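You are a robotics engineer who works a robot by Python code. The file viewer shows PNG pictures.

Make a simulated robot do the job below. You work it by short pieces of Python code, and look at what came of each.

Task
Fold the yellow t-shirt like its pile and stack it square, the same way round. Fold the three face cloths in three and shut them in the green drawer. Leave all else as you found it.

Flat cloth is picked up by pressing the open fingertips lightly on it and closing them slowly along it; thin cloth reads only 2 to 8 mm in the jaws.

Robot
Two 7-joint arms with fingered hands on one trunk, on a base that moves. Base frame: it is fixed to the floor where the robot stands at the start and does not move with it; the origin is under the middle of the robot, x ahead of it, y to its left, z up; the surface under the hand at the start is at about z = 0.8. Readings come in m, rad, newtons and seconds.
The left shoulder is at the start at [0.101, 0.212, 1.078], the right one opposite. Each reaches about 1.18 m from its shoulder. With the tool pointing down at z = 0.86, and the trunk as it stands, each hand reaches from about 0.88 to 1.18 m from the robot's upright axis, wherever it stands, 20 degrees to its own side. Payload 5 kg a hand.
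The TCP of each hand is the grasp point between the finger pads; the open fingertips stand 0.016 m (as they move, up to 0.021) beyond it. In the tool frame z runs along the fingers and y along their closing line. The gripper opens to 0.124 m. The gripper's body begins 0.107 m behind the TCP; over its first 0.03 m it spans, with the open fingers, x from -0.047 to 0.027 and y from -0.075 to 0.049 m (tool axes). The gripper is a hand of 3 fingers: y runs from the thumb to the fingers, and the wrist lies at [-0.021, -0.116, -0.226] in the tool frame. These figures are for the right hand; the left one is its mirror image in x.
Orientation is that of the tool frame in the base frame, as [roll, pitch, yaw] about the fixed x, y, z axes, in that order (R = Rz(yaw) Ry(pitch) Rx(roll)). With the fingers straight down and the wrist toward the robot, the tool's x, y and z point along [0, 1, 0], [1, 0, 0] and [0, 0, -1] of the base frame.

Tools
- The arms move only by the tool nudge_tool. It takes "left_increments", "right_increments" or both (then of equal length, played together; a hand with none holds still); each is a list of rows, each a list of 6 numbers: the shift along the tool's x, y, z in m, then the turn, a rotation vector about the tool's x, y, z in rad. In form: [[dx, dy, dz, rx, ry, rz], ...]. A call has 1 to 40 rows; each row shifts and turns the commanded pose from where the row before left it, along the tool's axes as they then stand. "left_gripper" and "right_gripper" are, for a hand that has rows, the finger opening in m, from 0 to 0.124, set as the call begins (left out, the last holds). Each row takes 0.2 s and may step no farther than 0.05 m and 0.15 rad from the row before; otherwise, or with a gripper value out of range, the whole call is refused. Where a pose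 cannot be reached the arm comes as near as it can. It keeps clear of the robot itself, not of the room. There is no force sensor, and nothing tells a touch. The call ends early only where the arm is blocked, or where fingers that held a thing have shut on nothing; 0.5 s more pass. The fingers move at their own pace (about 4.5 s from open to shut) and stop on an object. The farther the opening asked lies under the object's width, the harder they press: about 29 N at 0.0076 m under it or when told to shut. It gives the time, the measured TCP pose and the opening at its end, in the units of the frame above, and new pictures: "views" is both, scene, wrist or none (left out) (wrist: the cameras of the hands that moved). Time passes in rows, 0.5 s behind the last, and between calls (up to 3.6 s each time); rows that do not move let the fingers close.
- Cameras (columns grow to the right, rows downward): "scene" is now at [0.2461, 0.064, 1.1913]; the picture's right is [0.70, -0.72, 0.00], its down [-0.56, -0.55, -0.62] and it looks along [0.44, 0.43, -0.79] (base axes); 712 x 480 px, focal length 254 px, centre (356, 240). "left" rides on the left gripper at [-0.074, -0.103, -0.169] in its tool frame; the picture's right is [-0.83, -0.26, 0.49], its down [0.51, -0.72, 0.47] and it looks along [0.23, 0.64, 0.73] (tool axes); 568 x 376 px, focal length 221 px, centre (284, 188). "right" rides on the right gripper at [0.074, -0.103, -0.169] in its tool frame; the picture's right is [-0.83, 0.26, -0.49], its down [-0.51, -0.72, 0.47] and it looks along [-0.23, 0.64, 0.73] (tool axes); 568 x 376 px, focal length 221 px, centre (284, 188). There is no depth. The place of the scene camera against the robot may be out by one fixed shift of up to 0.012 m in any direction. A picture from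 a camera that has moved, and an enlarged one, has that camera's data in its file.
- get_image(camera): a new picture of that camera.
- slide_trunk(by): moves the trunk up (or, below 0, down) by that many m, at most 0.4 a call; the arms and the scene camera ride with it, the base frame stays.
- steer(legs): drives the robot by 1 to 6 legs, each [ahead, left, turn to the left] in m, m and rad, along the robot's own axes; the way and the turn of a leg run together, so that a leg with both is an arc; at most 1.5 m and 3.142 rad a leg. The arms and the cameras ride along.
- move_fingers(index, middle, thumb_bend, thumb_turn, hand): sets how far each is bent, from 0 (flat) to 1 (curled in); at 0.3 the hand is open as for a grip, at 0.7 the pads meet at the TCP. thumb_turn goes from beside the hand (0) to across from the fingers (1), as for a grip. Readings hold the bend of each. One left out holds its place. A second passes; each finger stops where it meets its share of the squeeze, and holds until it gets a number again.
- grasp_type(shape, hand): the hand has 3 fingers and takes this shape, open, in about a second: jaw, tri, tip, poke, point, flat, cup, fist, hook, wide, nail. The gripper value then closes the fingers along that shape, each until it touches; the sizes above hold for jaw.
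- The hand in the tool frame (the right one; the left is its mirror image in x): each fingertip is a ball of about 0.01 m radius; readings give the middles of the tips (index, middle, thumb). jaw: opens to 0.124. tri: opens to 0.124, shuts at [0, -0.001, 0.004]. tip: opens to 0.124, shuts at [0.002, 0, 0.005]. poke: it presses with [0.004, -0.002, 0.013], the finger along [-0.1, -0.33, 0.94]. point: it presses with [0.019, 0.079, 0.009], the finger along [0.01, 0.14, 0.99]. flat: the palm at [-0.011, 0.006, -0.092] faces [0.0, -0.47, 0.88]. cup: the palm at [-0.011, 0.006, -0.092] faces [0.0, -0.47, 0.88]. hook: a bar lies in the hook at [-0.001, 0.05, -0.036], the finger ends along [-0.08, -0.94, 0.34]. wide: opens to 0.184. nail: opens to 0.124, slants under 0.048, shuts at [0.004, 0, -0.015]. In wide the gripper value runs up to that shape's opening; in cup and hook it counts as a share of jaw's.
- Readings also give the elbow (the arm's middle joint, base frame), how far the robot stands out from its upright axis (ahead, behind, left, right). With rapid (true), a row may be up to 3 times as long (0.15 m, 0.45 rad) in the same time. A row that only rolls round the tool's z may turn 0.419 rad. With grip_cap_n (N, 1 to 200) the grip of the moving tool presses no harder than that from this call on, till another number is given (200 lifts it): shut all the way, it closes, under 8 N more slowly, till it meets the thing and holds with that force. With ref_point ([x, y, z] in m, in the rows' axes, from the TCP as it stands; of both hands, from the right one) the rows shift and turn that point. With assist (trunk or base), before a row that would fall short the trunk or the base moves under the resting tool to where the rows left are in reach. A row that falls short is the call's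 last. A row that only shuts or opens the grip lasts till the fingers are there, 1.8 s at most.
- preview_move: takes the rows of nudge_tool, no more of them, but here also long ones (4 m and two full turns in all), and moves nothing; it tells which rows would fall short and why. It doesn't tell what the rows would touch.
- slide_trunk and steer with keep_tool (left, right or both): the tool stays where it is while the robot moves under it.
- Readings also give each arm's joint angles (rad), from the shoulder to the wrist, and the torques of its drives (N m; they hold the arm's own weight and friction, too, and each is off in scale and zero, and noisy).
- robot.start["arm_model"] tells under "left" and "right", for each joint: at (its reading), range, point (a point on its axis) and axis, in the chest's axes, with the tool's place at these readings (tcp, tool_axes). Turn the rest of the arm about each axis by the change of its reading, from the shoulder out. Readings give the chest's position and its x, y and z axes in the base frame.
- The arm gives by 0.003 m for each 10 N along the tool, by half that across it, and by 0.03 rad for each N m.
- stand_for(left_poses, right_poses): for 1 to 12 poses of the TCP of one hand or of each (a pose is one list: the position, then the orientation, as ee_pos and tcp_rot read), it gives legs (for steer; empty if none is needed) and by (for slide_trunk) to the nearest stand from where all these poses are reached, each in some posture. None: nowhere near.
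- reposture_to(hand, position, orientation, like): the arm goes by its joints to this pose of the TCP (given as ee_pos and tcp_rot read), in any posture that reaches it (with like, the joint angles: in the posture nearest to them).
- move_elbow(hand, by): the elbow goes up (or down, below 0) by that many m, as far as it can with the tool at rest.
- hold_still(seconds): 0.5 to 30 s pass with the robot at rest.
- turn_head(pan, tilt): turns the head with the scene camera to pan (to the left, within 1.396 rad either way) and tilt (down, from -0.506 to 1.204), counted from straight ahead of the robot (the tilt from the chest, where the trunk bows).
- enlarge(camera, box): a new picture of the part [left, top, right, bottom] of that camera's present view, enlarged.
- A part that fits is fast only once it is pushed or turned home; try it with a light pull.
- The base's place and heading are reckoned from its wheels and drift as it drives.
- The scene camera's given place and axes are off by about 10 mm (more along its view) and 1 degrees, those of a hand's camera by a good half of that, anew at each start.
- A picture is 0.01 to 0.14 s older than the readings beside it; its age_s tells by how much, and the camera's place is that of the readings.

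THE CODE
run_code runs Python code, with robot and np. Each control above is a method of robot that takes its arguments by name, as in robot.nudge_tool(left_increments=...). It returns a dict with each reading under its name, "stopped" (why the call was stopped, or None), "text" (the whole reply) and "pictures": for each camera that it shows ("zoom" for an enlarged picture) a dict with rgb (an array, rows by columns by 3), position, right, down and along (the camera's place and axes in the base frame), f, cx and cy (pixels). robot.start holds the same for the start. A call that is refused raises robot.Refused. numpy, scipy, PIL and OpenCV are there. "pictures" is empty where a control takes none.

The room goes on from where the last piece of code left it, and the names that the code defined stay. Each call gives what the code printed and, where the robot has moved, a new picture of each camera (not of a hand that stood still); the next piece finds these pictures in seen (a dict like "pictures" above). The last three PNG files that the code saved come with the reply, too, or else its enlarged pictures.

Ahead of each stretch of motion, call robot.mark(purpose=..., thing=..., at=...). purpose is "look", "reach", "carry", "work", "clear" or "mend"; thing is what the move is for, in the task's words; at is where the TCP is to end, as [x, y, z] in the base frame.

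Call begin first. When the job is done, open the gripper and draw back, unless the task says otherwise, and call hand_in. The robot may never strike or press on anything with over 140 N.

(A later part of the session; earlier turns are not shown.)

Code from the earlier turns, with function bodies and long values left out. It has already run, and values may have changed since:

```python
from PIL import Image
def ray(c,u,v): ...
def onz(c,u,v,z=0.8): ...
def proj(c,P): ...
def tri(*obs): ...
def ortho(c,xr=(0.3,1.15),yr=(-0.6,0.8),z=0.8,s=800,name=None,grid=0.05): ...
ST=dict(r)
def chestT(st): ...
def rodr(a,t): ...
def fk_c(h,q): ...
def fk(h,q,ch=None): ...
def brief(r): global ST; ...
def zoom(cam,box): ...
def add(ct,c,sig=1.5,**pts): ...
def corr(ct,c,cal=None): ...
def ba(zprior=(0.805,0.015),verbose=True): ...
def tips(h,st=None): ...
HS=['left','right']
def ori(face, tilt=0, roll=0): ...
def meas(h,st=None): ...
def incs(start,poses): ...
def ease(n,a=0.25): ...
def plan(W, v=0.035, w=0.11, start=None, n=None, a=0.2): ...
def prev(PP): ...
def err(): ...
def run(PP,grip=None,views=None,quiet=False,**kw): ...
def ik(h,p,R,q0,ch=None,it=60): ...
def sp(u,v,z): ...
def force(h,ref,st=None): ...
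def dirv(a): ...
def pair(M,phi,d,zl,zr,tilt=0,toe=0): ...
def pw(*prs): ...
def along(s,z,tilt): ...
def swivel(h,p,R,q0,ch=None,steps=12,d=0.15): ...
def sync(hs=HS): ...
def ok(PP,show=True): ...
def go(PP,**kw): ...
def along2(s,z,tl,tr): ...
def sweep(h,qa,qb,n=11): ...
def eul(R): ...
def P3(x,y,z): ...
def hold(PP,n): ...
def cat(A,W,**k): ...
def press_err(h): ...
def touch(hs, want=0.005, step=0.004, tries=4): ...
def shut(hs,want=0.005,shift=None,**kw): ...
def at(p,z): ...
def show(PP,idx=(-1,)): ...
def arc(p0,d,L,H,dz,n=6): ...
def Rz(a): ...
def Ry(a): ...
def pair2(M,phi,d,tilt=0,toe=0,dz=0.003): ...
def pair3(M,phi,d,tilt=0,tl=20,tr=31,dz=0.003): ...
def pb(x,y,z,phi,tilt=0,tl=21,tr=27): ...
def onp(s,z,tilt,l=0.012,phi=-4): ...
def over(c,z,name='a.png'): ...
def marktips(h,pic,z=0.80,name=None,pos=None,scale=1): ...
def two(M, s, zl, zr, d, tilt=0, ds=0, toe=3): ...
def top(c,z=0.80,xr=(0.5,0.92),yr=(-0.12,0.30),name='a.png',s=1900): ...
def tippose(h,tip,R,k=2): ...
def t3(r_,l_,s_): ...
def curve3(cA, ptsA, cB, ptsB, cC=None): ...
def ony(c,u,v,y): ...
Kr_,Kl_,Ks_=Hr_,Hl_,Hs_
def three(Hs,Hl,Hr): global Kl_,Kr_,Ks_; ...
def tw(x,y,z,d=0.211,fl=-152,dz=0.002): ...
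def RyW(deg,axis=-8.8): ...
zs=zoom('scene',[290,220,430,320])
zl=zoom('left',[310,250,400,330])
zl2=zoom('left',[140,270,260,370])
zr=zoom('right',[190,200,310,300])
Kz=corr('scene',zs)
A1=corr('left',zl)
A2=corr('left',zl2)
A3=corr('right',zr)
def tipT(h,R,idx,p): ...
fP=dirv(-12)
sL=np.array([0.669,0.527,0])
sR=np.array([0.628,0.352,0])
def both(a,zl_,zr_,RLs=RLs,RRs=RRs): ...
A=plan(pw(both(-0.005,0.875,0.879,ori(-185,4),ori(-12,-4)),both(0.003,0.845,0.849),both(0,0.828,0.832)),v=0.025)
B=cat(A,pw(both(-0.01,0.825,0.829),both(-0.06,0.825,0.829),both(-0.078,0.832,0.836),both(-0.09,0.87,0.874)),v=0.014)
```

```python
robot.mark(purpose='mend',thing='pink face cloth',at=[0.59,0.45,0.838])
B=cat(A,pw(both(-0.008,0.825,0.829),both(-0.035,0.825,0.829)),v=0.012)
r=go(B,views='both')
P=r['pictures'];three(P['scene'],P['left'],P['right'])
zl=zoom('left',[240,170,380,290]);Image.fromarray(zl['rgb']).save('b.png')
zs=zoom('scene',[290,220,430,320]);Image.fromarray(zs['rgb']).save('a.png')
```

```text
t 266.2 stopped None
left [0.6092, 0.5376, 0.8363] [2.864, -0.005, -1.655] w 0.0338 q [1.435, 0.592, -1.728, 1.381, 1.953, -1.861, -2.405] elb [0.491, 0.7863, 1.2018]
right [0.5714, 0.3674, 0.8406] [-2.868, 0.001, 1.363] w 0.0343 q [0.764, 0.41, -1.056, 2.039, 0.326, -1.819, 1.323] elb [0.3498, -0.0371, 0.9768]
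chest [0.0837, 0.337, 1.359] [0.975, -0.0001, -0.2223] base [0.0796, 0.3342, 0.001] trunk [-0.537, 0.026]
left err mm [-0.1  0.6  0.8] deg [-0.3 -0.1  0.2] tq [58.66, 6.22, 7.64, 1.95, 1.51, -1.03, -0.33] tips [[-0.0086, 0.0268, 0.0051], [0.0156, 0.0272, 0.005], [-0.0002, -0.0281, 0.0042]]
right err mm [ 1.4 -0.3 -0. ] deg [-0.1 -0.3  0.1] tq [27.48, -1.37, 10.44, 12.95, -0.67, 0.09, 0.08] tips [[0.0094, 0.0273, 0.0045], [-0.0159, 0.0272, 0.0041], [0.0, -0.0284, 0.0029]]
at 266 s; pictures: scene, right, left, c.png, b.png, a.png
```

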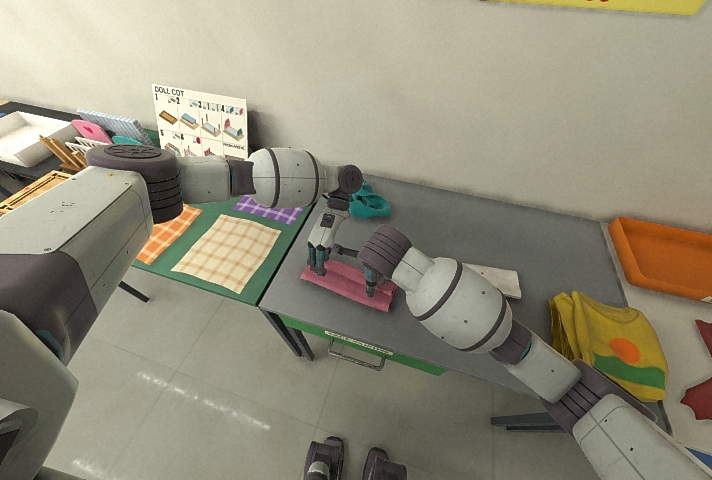

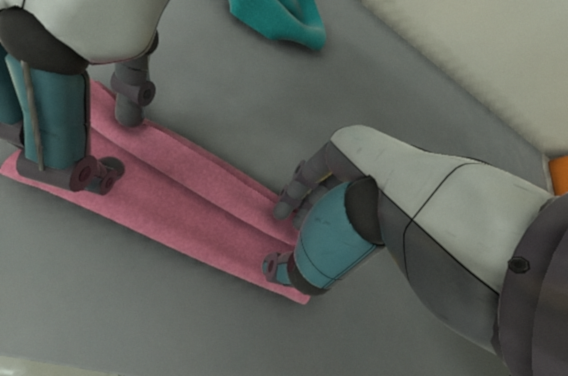

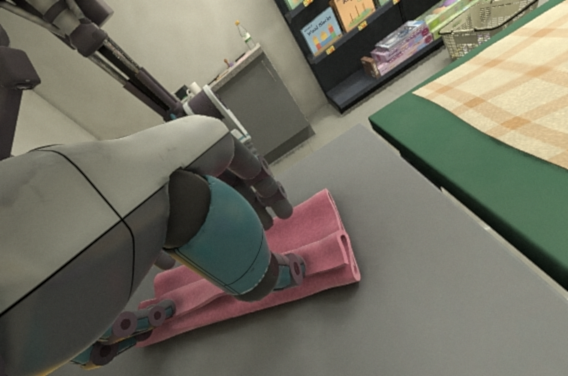

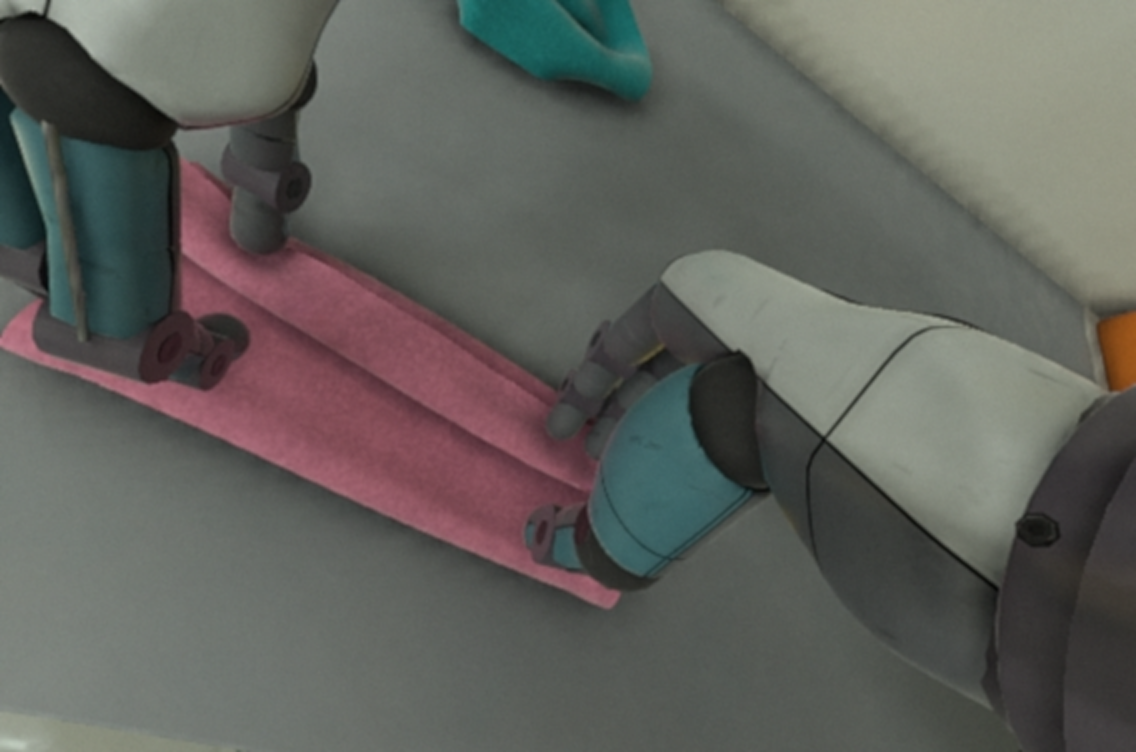

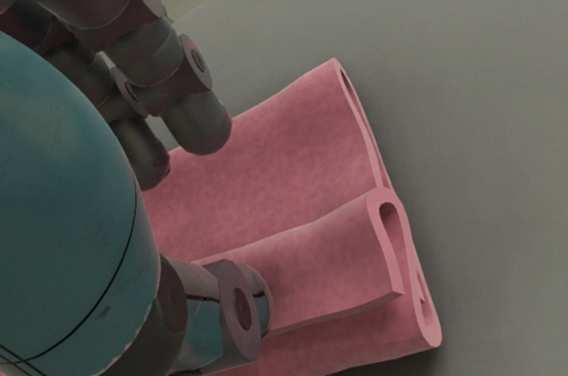

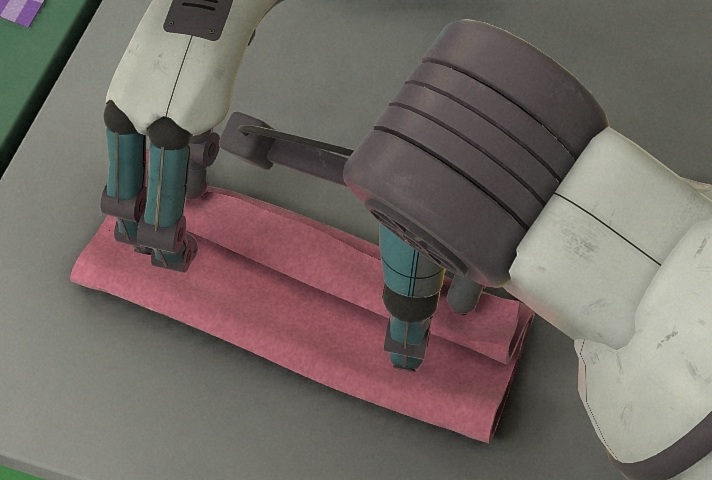

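```python
Kz=corr('scene',zs);A1=corr('left',zl)
print('fold1 R',onz(Kz,491,442,0.804),'L',onz(Kz,71,279,0.806),onz(A1,335,60,0.81))
print('loop L',onz(A1,383,192,0.824),'lip L',onz(A1,402,293,0.82),'fold2 L',onz(A1,440,342,0.806))
print('loop R',onz(Kz,507,364,0.818),'lip R',onz(Kz,521,302,0.82))
for h in HS: print(h,tips(h).round(4))
ortho(Kl_,(0.46,0.71),(0.25,0.63),0.815,2200,'a.png',0.02);ortho(Kz,(0.46,0.71),(0.25,0.63),0.815,2200,'b.png',0.02);ortho(Kr_,(0.46,0.71),(0.25,0.63),0.818,2200,'c.png',0.02);
```

```text
fold1 R [0.51087822 0.31898987 0.804     ] L [0.56238059 0.59379026 0.806     ] [0.55158389 0.59423979 0.81      ]
loop L [0.62532021 0.58617596 0.824     ] lip L [0.65006497 0.57775929 0.82      ] fold2 L [0.65660988 0.57840707 0.806     ]
loop R [0.55485968 0.31644837 0.818     ] lip R [0.59644595 0.31299246 0.82      ]
left [[0.5828 0.5485 0.8387]
 [0.5805 0.5244 0.839 ]
 [0.635  0.5356 0.8246]]
right [[0.5979 0.3714 0.8289]
 [0.5927 0.3467 0.8293]
 [0.5439 0.3732 0.8455]]
at 266 s; pictures: a.png, b.png, c.png
```

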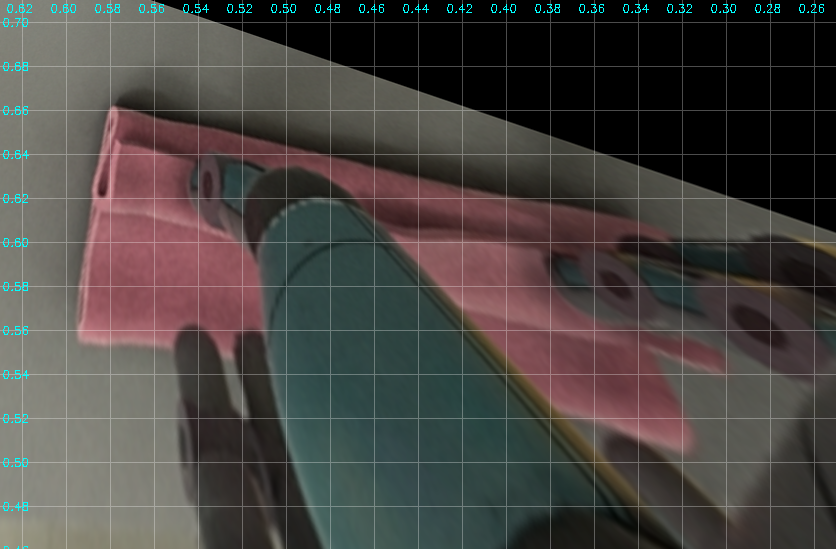

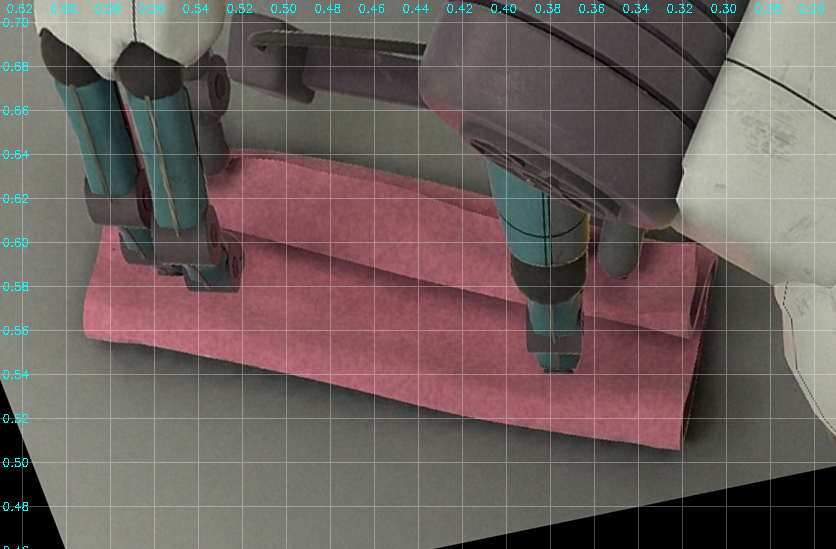

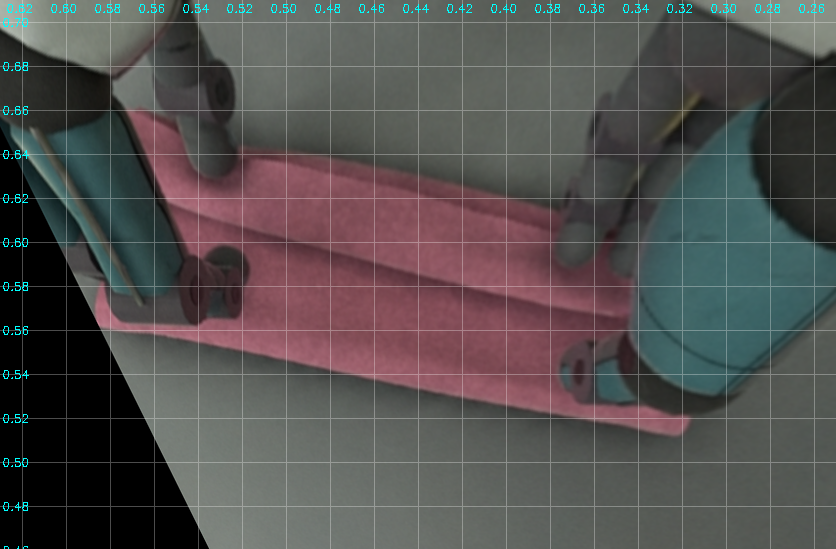

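```python
def tipw(h,w,which):
    s=1 if h=='right' else -1
    return np.array([-0.0033*s,w/2+0.0097,0.0047]) if which=='f' else np.array([0,-(w/2+0.0107),0.0034])
farL=tips('left')[2].copy();farR=tips('right')[:2].mean(0)
fL=dirv(-5);fR=dirv(-12)
R1L=ori(-185,-10.5);R1R=ori(-12,9)
p1L=at(farL,0.8255)-R1L@tipw('left',0.05,'t');p1R=at(farR,0.8295)-R1R@tipw('right',0.05,'f')
nL=p1L+R1L@tipw('left',0.05,'f');nR=p1R+R1R@tipw('right',0.05,'t');print(nL,nR)
A=plan({'left':[(p1L,R1L)],'right':[(p1R,R1R)]},n=5)
R2L=ori(-185,-22);R2R=ori(-12,18)
p2L=nL-R2L@tipw('left',0.012,'f');p2R=nR-R2R@tipw('right',0.012,'t')
print(p2L+R2L@tipw('left',0.012,'t'),p2R+R2R@tipw('right',0.012,'f'))
B=plan({'left':[(p2L,R2L)],'right':[(p2R,R2R)]},n=7,a=0.02,start={h:A[h][-1] for h in A})
print(ok({h:A[h]+B[h] for h in A}));show(B)
```

```text
[0.56598417 0.53828967 0.81139239] [0.52773578 0.3767626  0.81977101]
[0.59571309 0.53900134 0.82473498] [0.55758348 0.36704455 0.82854679]
['every row is in reach']
True
left 6 [ 1.44  0.86 -1.77  1.96  1.4  -1.37 -2.1 ] 0.0 elb [0.42 0.89 1.23] wr [0.6  0.52 1.07]
right 6 [ 0.71  0.44 -1.41  2.13 -0.42 -1.79  1.51] 0.0001 elb [ 0.32 -0.05  0.96] wr [0.36 0.39 1.01]
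at 266 s; pictures: scene
```

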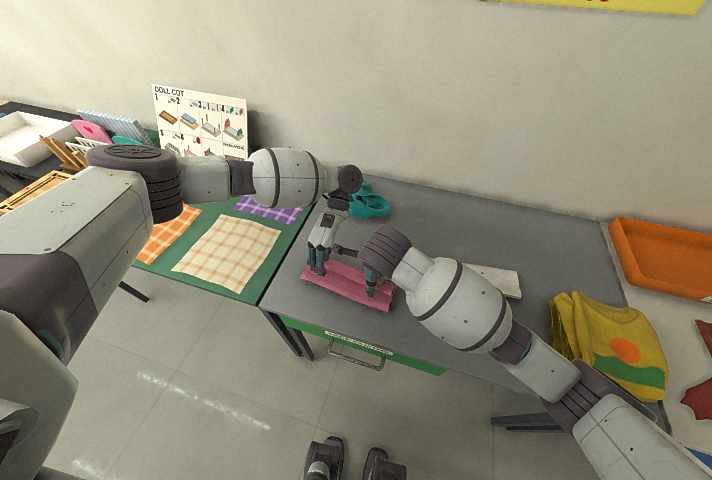

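```python
R1L=ori(-185,-9.3);R1R=ori(-12,10.3)
p1L=at(farL,0.825)-R1L@tipw('left',0.05,'t');p1R=at(farR,0.8295)-R1R@tipw('right',0.05,'f')
nL=p1L+R1L@tipw('left',0.05,'f');nR=p1R+R1R@tipw('right',0.05,'t');print(nL,nR)
A=plan({'left':[(p1L,R1L)],'right':[(p1R,R1R)]},n=5)
R2L=ori(-185,-20);R2R=ori(-12,19)
p2L=nL-R2L@tipw('left',0.012,'f');p2R=nR-R2R@tipw('right',0.012,'t')
robot.mark(purpose='mend',thing='pink face cloth',at=[0.56,0.45,0.825])
r=go(A,grip={'left':0.05,'right':0.05},quiet=True);print({h:tips(h).round(4).tolist() for h in HS})
B=plan({'left':[(p2L,R2L)],'right':[(p2R,R2R)]},n=7,a=0.02)
r=go(B,grip={'left':0.012,'right':0.012},views='both');print({h:tips(h).round(4).tolist() for h in HS})
P=r['pictures'];three(P['scene'],P['left'],P['right'])
zl=zoom('left',[240,170,380,290]);Image.fromarray(zl['rgb']).save('b.png')
zs=zoom('scene',[290,220,430,320]);Image.fromarray(zs['rgb']).save('a.png')
```

```text
[0.56570492 0.53831411 0.81234018] [0.52796923 0.37671298 0.81819137]
{'left': [[0.5752, 0.5499, 0.8153], [0.5705, 0.5255, 0.8144], [0.6256, 0.5374, 0.8247]], 'right': [[0.5997, 0.3707, 0.8292], [0.5944, 0.3463, 0.8291], [0.5289, 0.3762, 0.8186]]}
t 269.9 stopped None
left [0.5777, 0.5404, 0.8232] [-2.793, 0.0, -1.66] w 0.0083 q [1.438, 0.855, -1.759, 1.946, 1.435, -1.391, -2.115] elb [0.42, 0.8868, 1.2302]
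right [0.5428, 0.3734, 0.8277] [2.806, -0.005, 1.362] w 0.0093 q [0.703, 0.447, -1.417, 2.131, -0.45, -1.782, 1.518] elb [0.3131, -0.0489, 0.9599]
chest [0.0833, 0.3371, 1.359] [0.975, -0.0001, -0.222] base [0.0796, 0.3342, 0.001] trunk [-0.537, 0.026]
left err mm [-1.4 -0.1  1.1] deg [ 0.   0.  -0.1] tq [46.73, 8.61, 7.91, 4.74, 0.85, -0.18, -0.49] tips [[-0.0085, 0.0107, 0.0043], [0.0158, 0.0109, 0.0038], [0.001, -0.0123, 0.0021]]
right err mm [ 0.5 -0.3  0.9] deg [ 0.2 -0.3  0. ] tq [20.29, -1.0, 8.97, 14.01, -1.07, -0.23, 0.17] tips [[0.0083, 0.0121, 0.0039], [-0.0147, 0.0116, 0.0037], [0.0011, -0.012, 0.002]]
{'left': [[0.5699, 0.5496, 0.8155], [0.5674, 0.5255, 0.8159], [0.5898, 0.5383, 0.8254]], 'right': [[0.557, 0.3789, 0.828], [0.5517, 0.3565, 0.828], [0.5326, 0.3767, 0.8219]]}
at 270 s; pictures: scene, right, left, c.png, b.png, a.png
```

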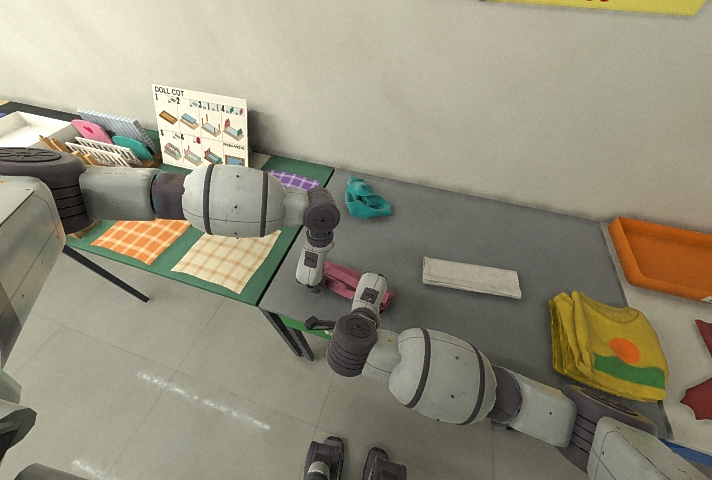

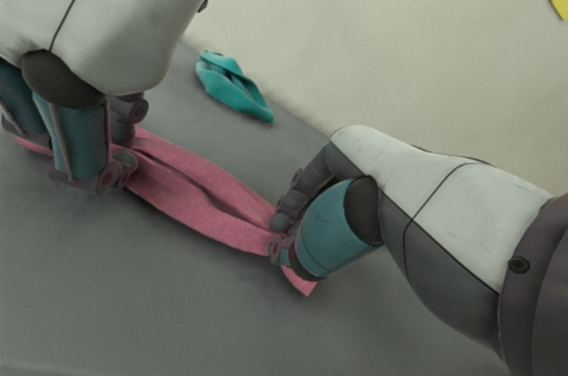

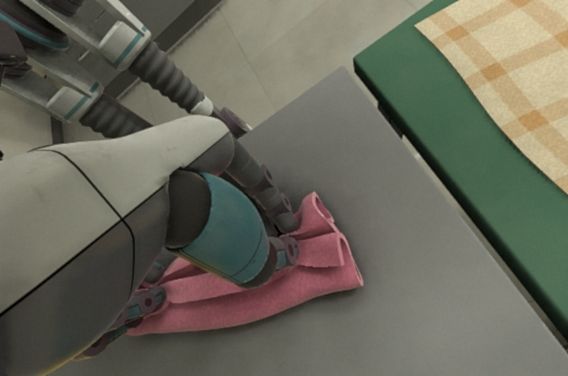

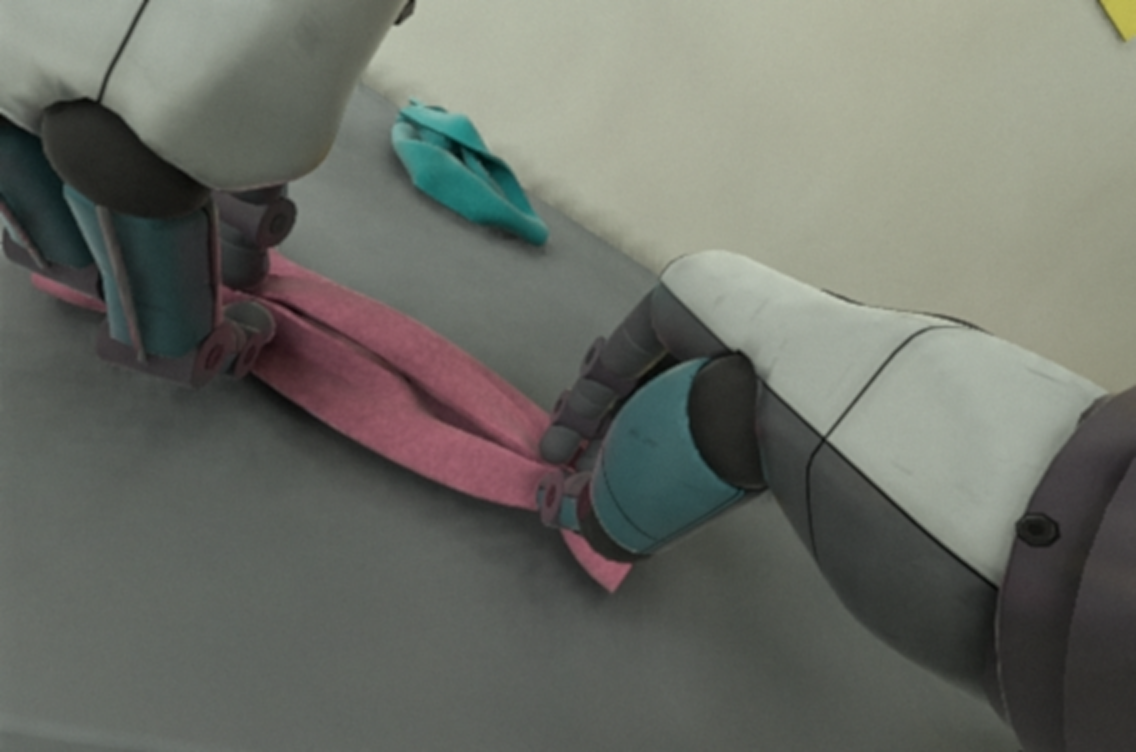

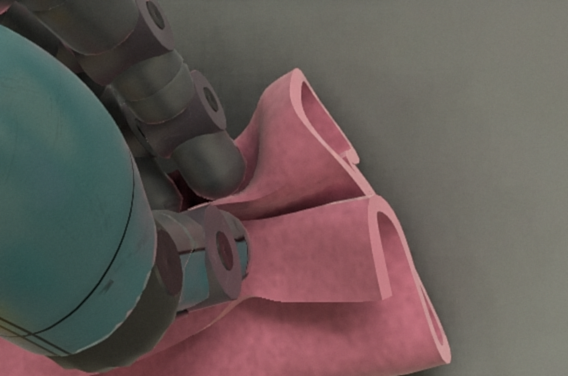

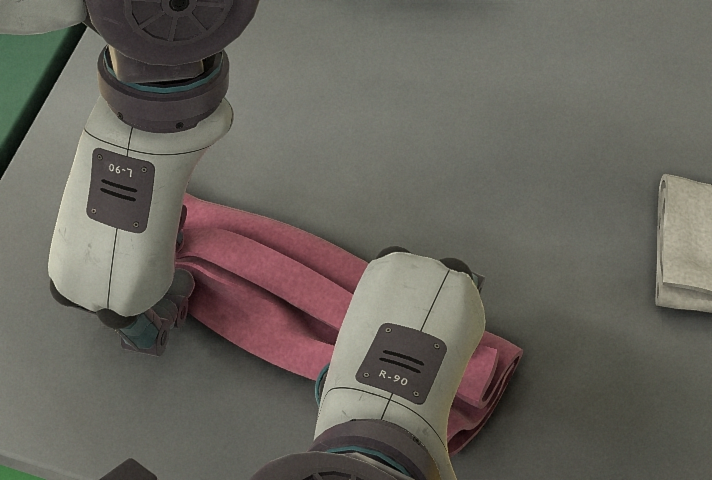

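```python
farL=tips('left')[2].copy();farR=tips('right')[:2].mean(0)
R1L=ori(-185,-10.5);R1R=ori(-12,11.5)
p1L=at(farL,0.8255)-R1L@tipw('left',0.036,'t');p1R=at(farR,0.830)-R1R@tipw('right',0.036,'f')
nL=p1L+R1L@tipw('left',0.036,'f');nR=p1R+R1R@tipw('right',0.036,'t');print(nL,nR)
A=plan({'left':[(p1L,R1L)],'right':[(p1R,R1R)]},n=6,a=0.02)
r=go(A,grip={'left':0.036,'right':0.036},views='both');print({h:tips(h).round(4).tolist() for h in HS})
P=r['pictures'];three(P['scene'],P['left'],P['right'])
zl=zoom('left',[240,170,380,290]);Image.fromarray(zl['rgb']).save('b.png')
zs=zoom('scene',[290,220,430,320]);Image.fromarray(zs['rgb']).save('a.png')
```

```text
[0.53454346 0.53983541 0.81394368] [0.50067916 0.38246191 0.82002955]
t 271.7 stopped None
left [0.5607, 0.5413, 0.8245] [-2.955, 0.002, -1.66] w 0.0285 q [1.436, 0.822, -1.752, 1.88, 1.583, -1.482, -2.169] elb [0.43, 0.8759, 1.226]
right [0.5287, 0.3759, 0.8292] [2.939, 0.002, 1.361] w 0.0363 q [0.7, 0.438, -1.365, 2.161, -0.304, -1.813, 1.485] elb [0.3149, -0.0462, 0.96]
chest [0.0834, 0.337, 1.3592] [0.9751, -0.0001, -0.2217] base [0.0796, 0.3342, 0.001] trunk [-0.537, 0.026]
left err mm [-0.4  0.5  0.9] deg [ 0.1 -0.2 -0.1] tq [48.8, 8.27, 8.08, 4.74, 0.99, -0.32, -0.32] tips [[-0.0083, 0.0232, 0.0033], [0.015, 0.025, 0.0044], [-0.0012, -0.0155, 0.0018]]
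right err mm [ 1.2 -0.9  0.1] deg [-0.1 -0.1 -0. ] tq [22.09, -0.63, 9.01, 14.94, -1.31, 0.24, 0.12] tips [[0.0082, 0.0285, 0.0051], [-0.0156, 0.0278, 0.0051], [-0.0001, -0.0288, 0.0029]]
{'left': [[0.5393, 0.5516, 0.817], [0.5357, 0.5285, 0.8155], [0.5763, 0.5411, 0.8256]], 'right': [[0.5587, 0.3779, 0.8299], [0.5531, 0.3548, 0.8298], [0.5017, 0.3815, 0.8206]]}
at 272 s; pictures: scene, right, left, c.png, b.png, a.png
```

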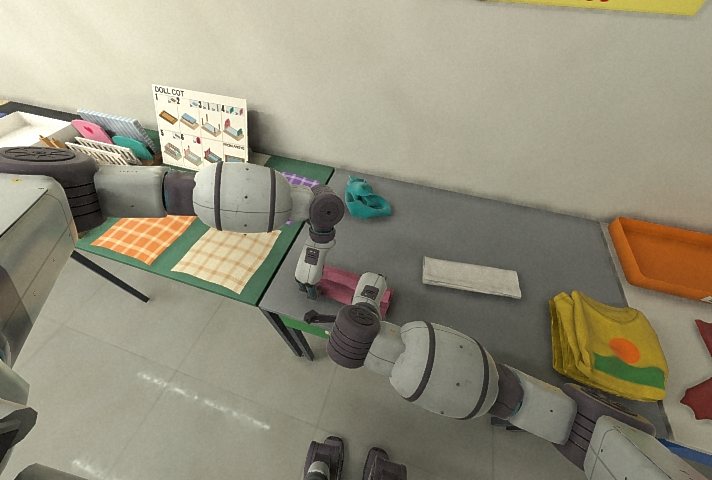

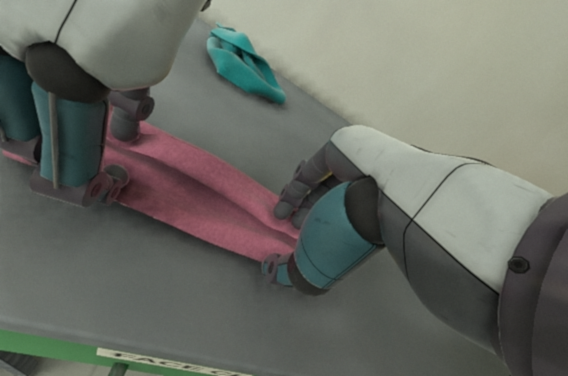

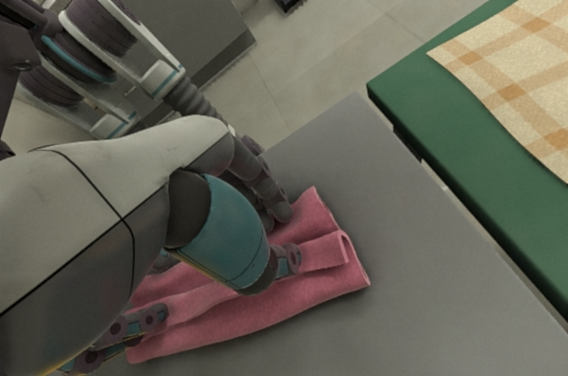

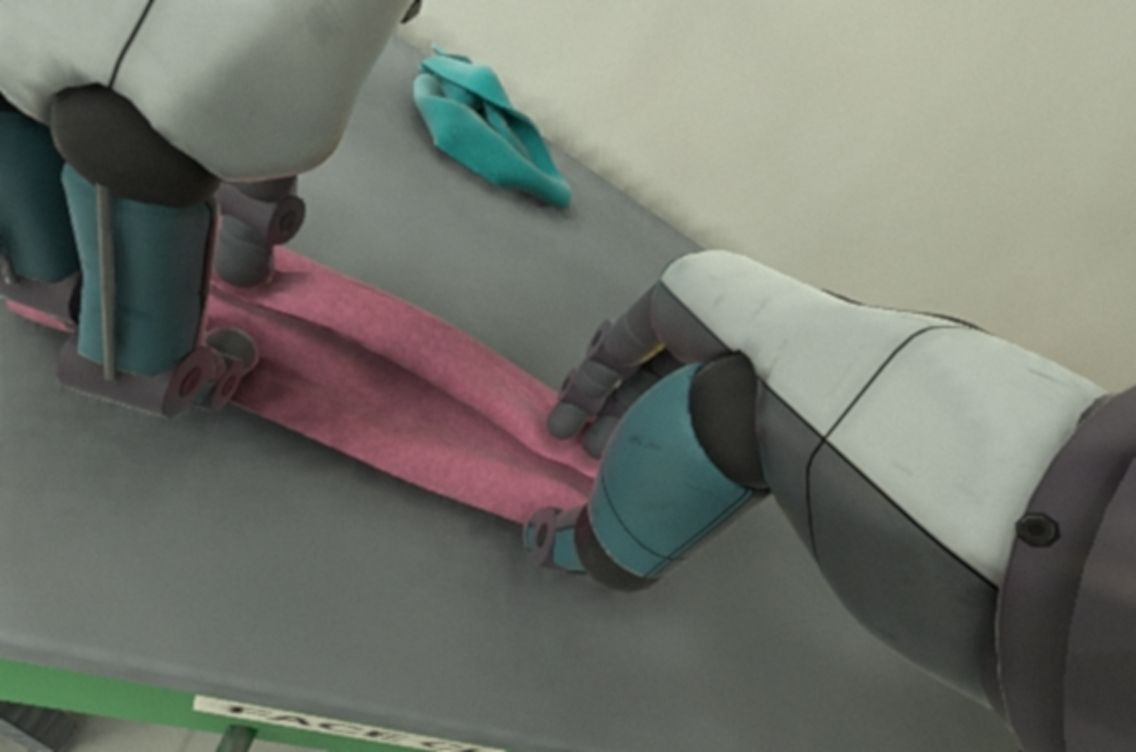

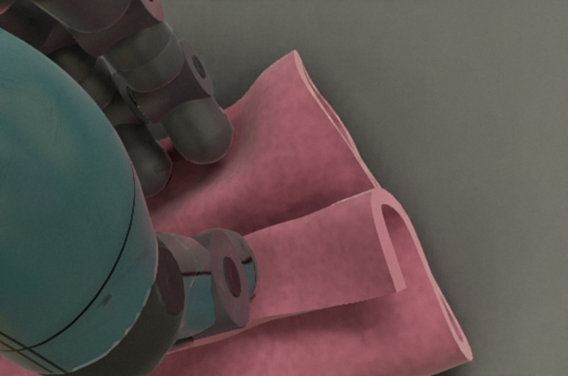

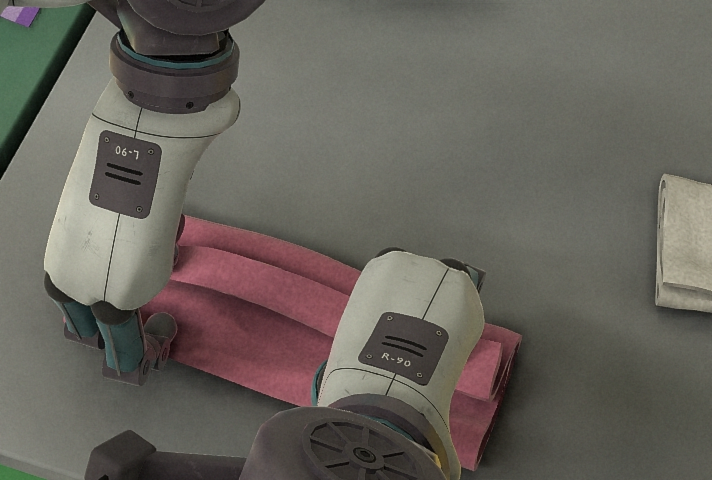

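```python
farL=tips('left')[2].copy();farR=tips('right')[:2].mean(0)
def fb(a,dz,tl,tr):
    RLx=ori(-185,tl);RRx=ori(-12,tr)
    return ((farL+a*fL+[0,0,dz]-RLx@tipw('left',0.033,'t'),RLx),(farR+a*fR+[0,0,dz]-RRx@tipw('right',0.036,'f'),RRx))
A=plan(pw(fb(-0.006,0.003,2,-1),fb(-0.02,0.012,3,-2),fb(-0.03,0.03,0,0),fb(-0.03,0.07,0,0)),v=0.016,w=0.1)
robot.mark(purpose='mend',thing='pink face cloth',at=[0.52,0.46,0.90])
r=go(A,views='both')
P=r['pictures'];three(P['scene'],P['left'],P['right'])
zs=zoom('scene',[280,220,420,320]);Image.fromarray(zs['rgb']).save('a.png')
```

```text
t 274.5 stopped None
left [0.5187, 0.5464, 0.8995] [3.14, -0.005, -1.658] w 0.0349 q [1.513, 0.857, -1.731, 1.944, 1.812, -1.637, -2.143] elb [0.428, 0.887, 1.255]
right [0.5008, 0.381, 0.9045] [-3.138, -0.002, 1.358] w 0.0363 q [0.681, 0.367, -1.166, 2.299, -0.073, -2.011, 1.34] elb [0.318, -0.0148, 0.949]
chest [0.0832, 0.3371, 1.3591] [0.9751, -0.0001, -0.2217] base [0.0796, 0.3342, 0.001] trunk [-0.537, 0.026]
left err mm [-0.6  0.3  0.5] deg [-0.3  0.1  0. ] tq [48.92, 7.99, 8.47, 3.65, 1.7, -0.62, -0.39] tips [[-0.0075, 0.0275, 0.0045], [0.0163, 0.0288, 0.0051], [-0.0001, -0.0289, 0.0027]]
right err mm [ 0.6 -0.6 -0.1] deg [ 0.2  0.2 -0.2] tq [22.69, -2.33, 8.37, 11.62, -1.14, 0.23, -0.07] tips [[0.0082, 0.0285, 0.0051], [-0.0156, 0.0278, 0.0051], [-0.0001, -0.0288, 0.0029]]
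at 274 s; pictures: scene, right, left, b.png, c.png, a.png
```

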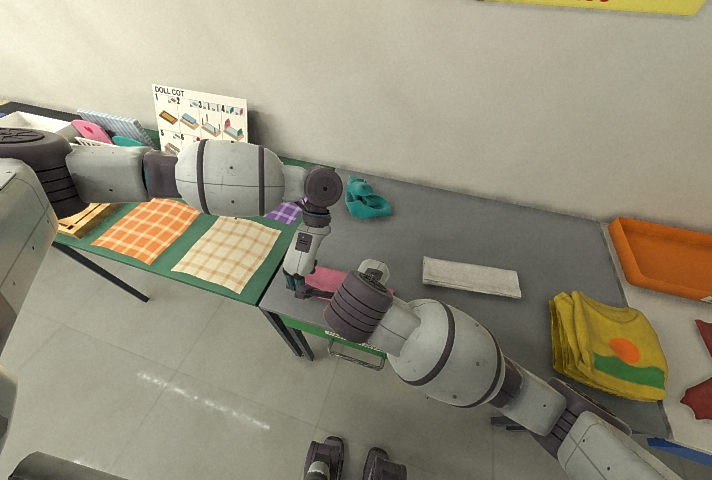

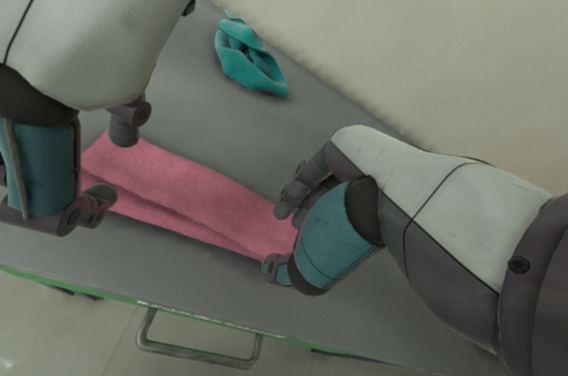

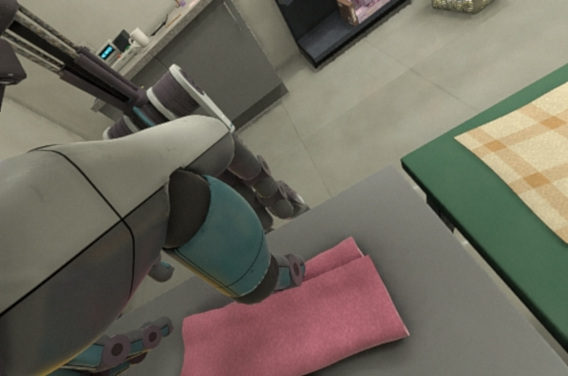

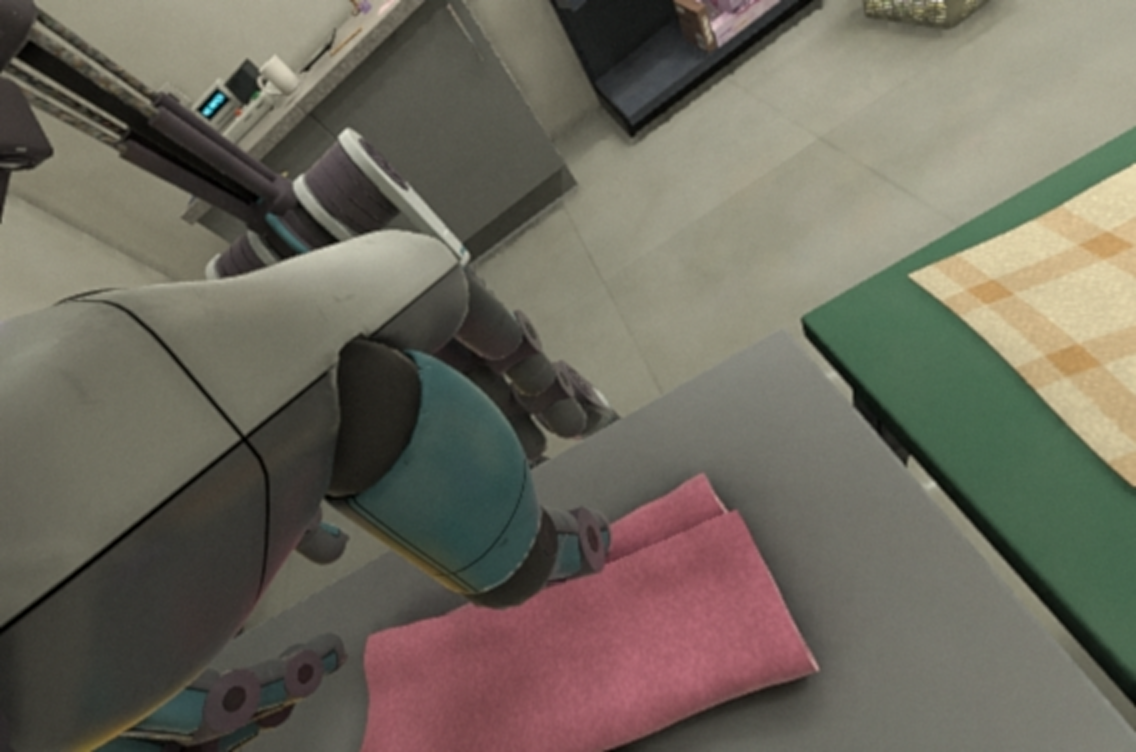

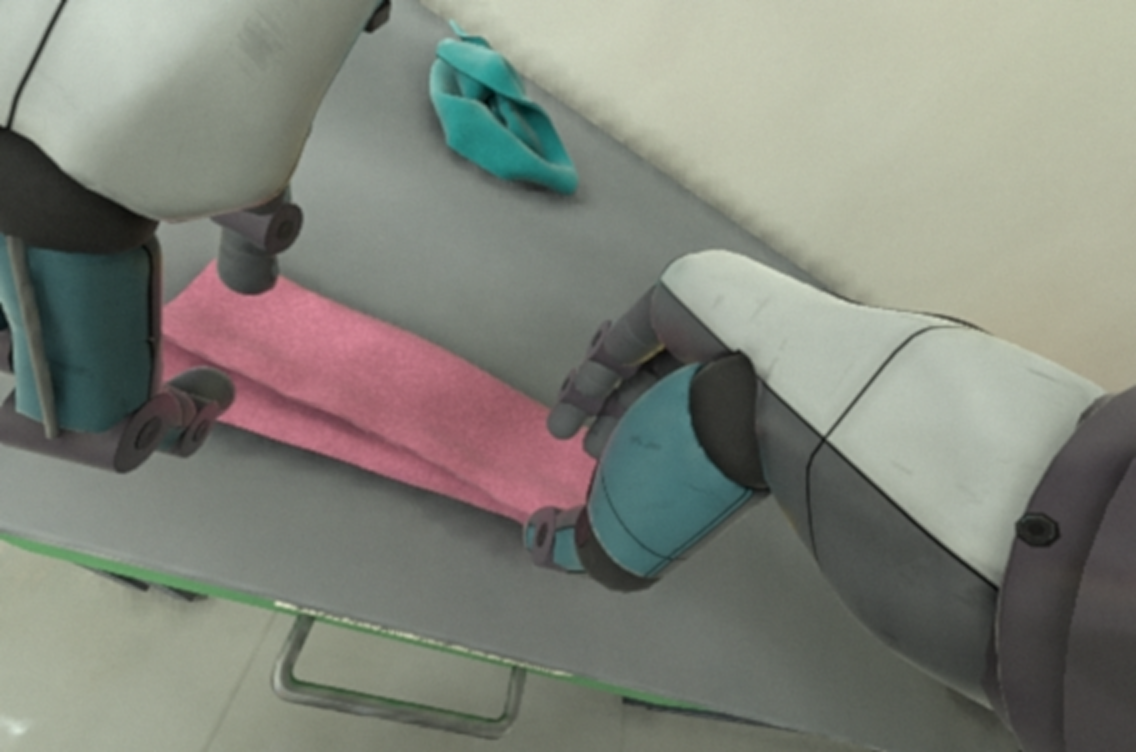

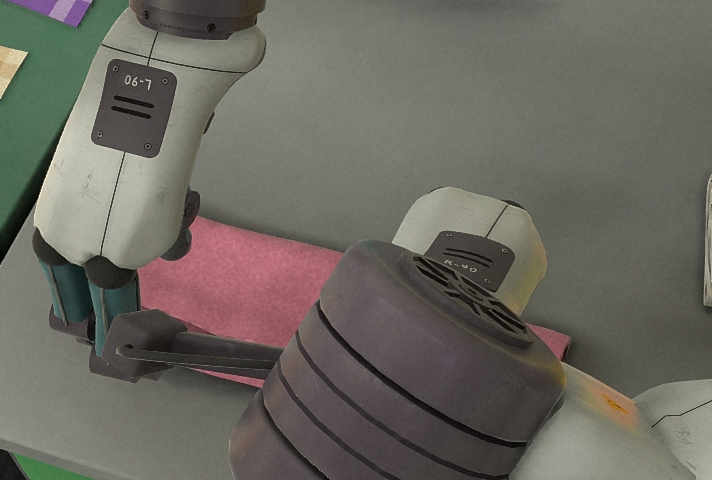

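```python
ts=zoom('scene',[330,165,402,223]);Image.fromarray(ts['rgb']).save('a.png')
tr=zoom('right',[200,5,310,105]);Image.fromarray(tr['rgb']).save('b.png')
ortho(Kl_,(0.44,0.69),(0.25,0.63),0.812,2200,'c.png',0.02);
```

```text
at 274 s; pictures: a.png, b.png, c.png
```

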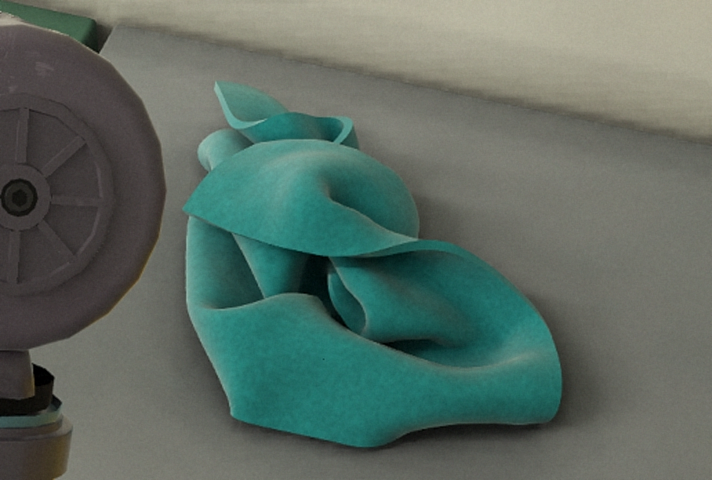

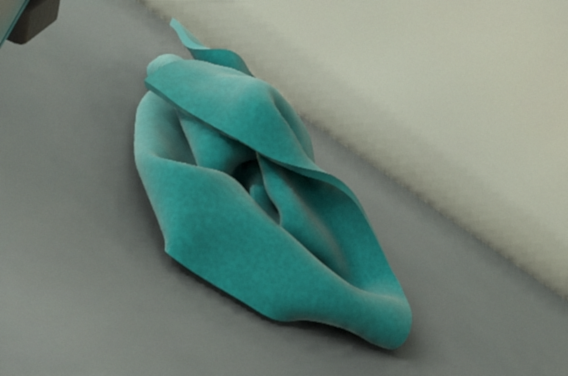

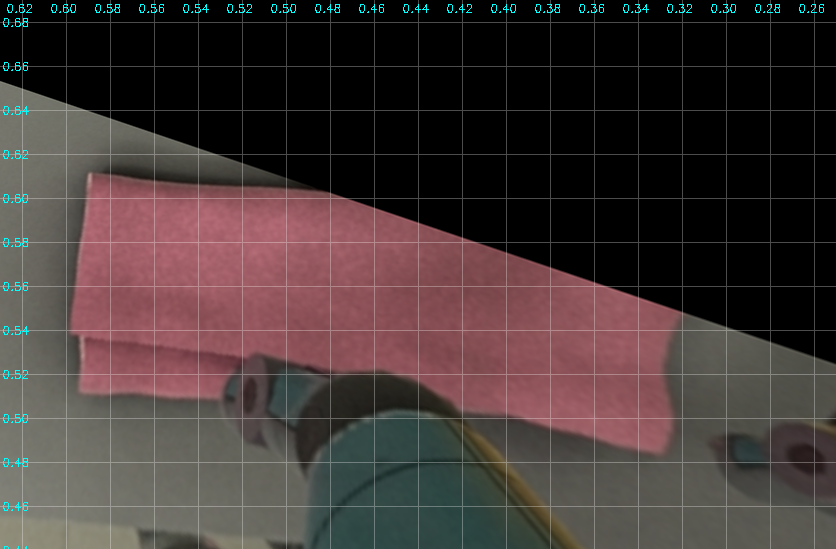

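```python
Ts=corr('scene',ts);Tr=corr('right',tr)
for n,a,b in[('flap corner',(183,210),(146,81)),('far corner',(216,82),(173,20)),('far bend',(235,124),(189,47)),('ridge',(327,180),(268,86)),('edge mid',(325,256),(255,150)),('near-left',(232,416),(166,251)),('near',(368,447),(274,320)),('ridge2',(305,295),(222,172)),('edge r',(420,241),(330,176))]:
    X,e=tri((Ts,*a),(Tr,*b));print(n,X.round(4),e)
print(Ts['position'],Tr['position'])
```

```text
flap corner [0.9575 0.5426 0.8185] [0.0039, 0.0039]
far corner [1.0617 0.5495 0.8104] [0.0044, 0.0044]
far bend [1.0227 0.5318 0.8187] [0.0037, 0.0037]
ridge [0.9554 0.4776 0.8523] [0.0, 0.0]
edge mid [0.9286 0.4724 0.8308] [0.0006, 0.0006]
near-left [0.8532 0.4979 0.7968] [0.0027, 0.0027]
near [0.8448 0.4341 0.7979] [0.0039, 0.0039]
ridge2 [0.9225 0.4824 0.8118] [0.0018, 0.0018]
edge r [0.9407 0.4299 0.8359] [0.0019, 0.0019]
[0.22969924 0.3556202  1.49508625] [0.41948772 0.47520861 1.08125097]
at 274 s; pictures: none, as the robot has not moved
```

```python
sync()
W={'left':[((0.60,0.56,0.95),ori(-140,0)),((0.72,0.57,0.965),ori(-85,0)),((0.83,0.56,0.95),ori(-35,4)),((0.915,0.545,0.915),ori(0,8))],
   'right':[((0.55,0.32,0.94),ori(-8,0,4)),((0.62,0.26,0.96),ori(-2,0,12)),((0.69,0.24,0.97),ori(4,0,20)),((0.74,0.24,0.97),ori(8,0,26))]}
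PP=plan(W,v=0.04,w=0.14,a=0.12)
print(len(PP['left']));show(PP,(5,10,15,20,-1));ok(PP)
```

```text
27
left 5 [ 1.54  0.94 -1.63  1.83  1.99 -1.48 -1.82] 0.0 elb [0.4  0.91 1.27] wr [0.69 0.6  1.17]
left 10 [ 1.54  1.   -1.58  1.73  2.05 -1.19 -1.4 ] 0.0 elb [0.38 0.93 1.28] wr [0.72 0.67 1.19]
left 15 [ 1.57  1.02 -1.61  1.69  1.89 -0.83 -0.81] 0.0 elb [0.38 0.94 1.29] wr [0.73 0.69 1.19]
left 20 [ 1.63  0.95 -1.74  1.68  1.23 -0.58  0.3 ] 0.0 elb [0.41 0.92 1.3 ] wr [0.74 0.65 1.17]
left 26 [ 1.49  0.77 -1.61  1.56  0.6  -0.87  1.19] 0.0001 elb [0.45 0.85 1.24] wr [0.77 0.57 1.12]
right 5 [ 0.67  0.47 -1.    2.36  0.05 -1.9   1.24] 0.0 elb [ 0.31 -0.06  0.97] wr [0.42 0.32 1.16]
right 10 [ 0.66  0.61 -0.84  2.35  0.25 -1.68  1.17] 0.0 elb [ 0.3  -0.13  1.  ] wr [0.47 0.24 1.17]
right 15 [ 0.67  0.7  -0.71  2.26  0.46 -1.45  1.07] 0.0 elb [ 0.29 -0.17  1.02] wr [0.52 0.18 1.18]
right 20 [ 0.7   0.73 -0.65  2.12  0.66 -1.26  0.94] 0.0 elb [ 0.3  -0.18  1.04] wr [0.58 0.13 1.17]
right 26 [ 0.75  0.7  -0.63  1.96  0.83 -1.13  0.79] 0.0 elb [ 0.32 -0.17  1.04] wr [0.64 0.11 1.16]
['every row is in reach']
at 274 s; pictures: scene
```

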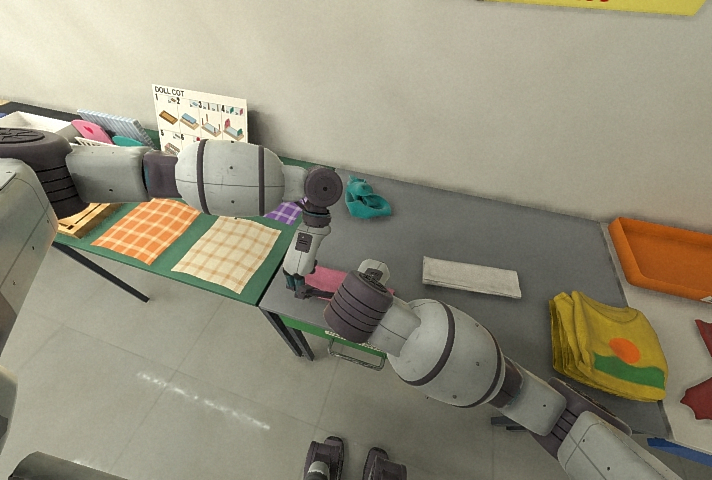

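```python
robot.mark(purpose='reach',thing='teal face cloth',at=[0.95,0.54,0.83])
r=go(PP,grip={'left':0.03,'right':0.05},views='both')
P=r['pictures'];three(P['scene'],P['left'],P['right'])
```

```text
t 280.3 stopped None
left [0.9138, 0.5446, 0.9162] [3.0, -0.002, 1.575] w 0.0285 q [1.463, 0.768, -1.573, 1.564, 0.593, -0.892, 1.171] elb [0.452, 0.855, 1.2341]
right [0.7404, 0.2413, 0.9721] [3.141, -0.445, 1.712] w 0.049 q [0.787, 0.733, -0.679, 1.963, 0.838, -1.112, 0.822] elb [0.3241, -0.178, 1.056]
chest [0.0836, 0.3371, 1.359] [0.975, -0.0001, -0.2224] base [0.0796, 0.3342, 0.001] trunk [-0.537, 0.026]
left err mm [-1.2 -0.4  1.2] deg [ 0.1 -0.1  0.2] tq [60.4, 9.33, 11.28, 3.02, -1.32, 0.97, -0.29] tips [[-0.0081, 0.0234, 0.0044], [0.0157, 0.0253, 0.0049], [-0.0002, -0.026, 0.0042]]
right err mm [0.4 1.3 2.1] deg [-0.5 -0.1  0.1] tq [31.78, 10.3, 14.58, 10.72, -0.2, 1.54, 0.15] tips [[0.0085, 0.0342, 0.0047], [-0.0152, 0.034, 0.0055], [0.0, -0.0358, 0.0035]]
at 280 s; pictures: scene, right, left, a.png, b.png, c.png
```

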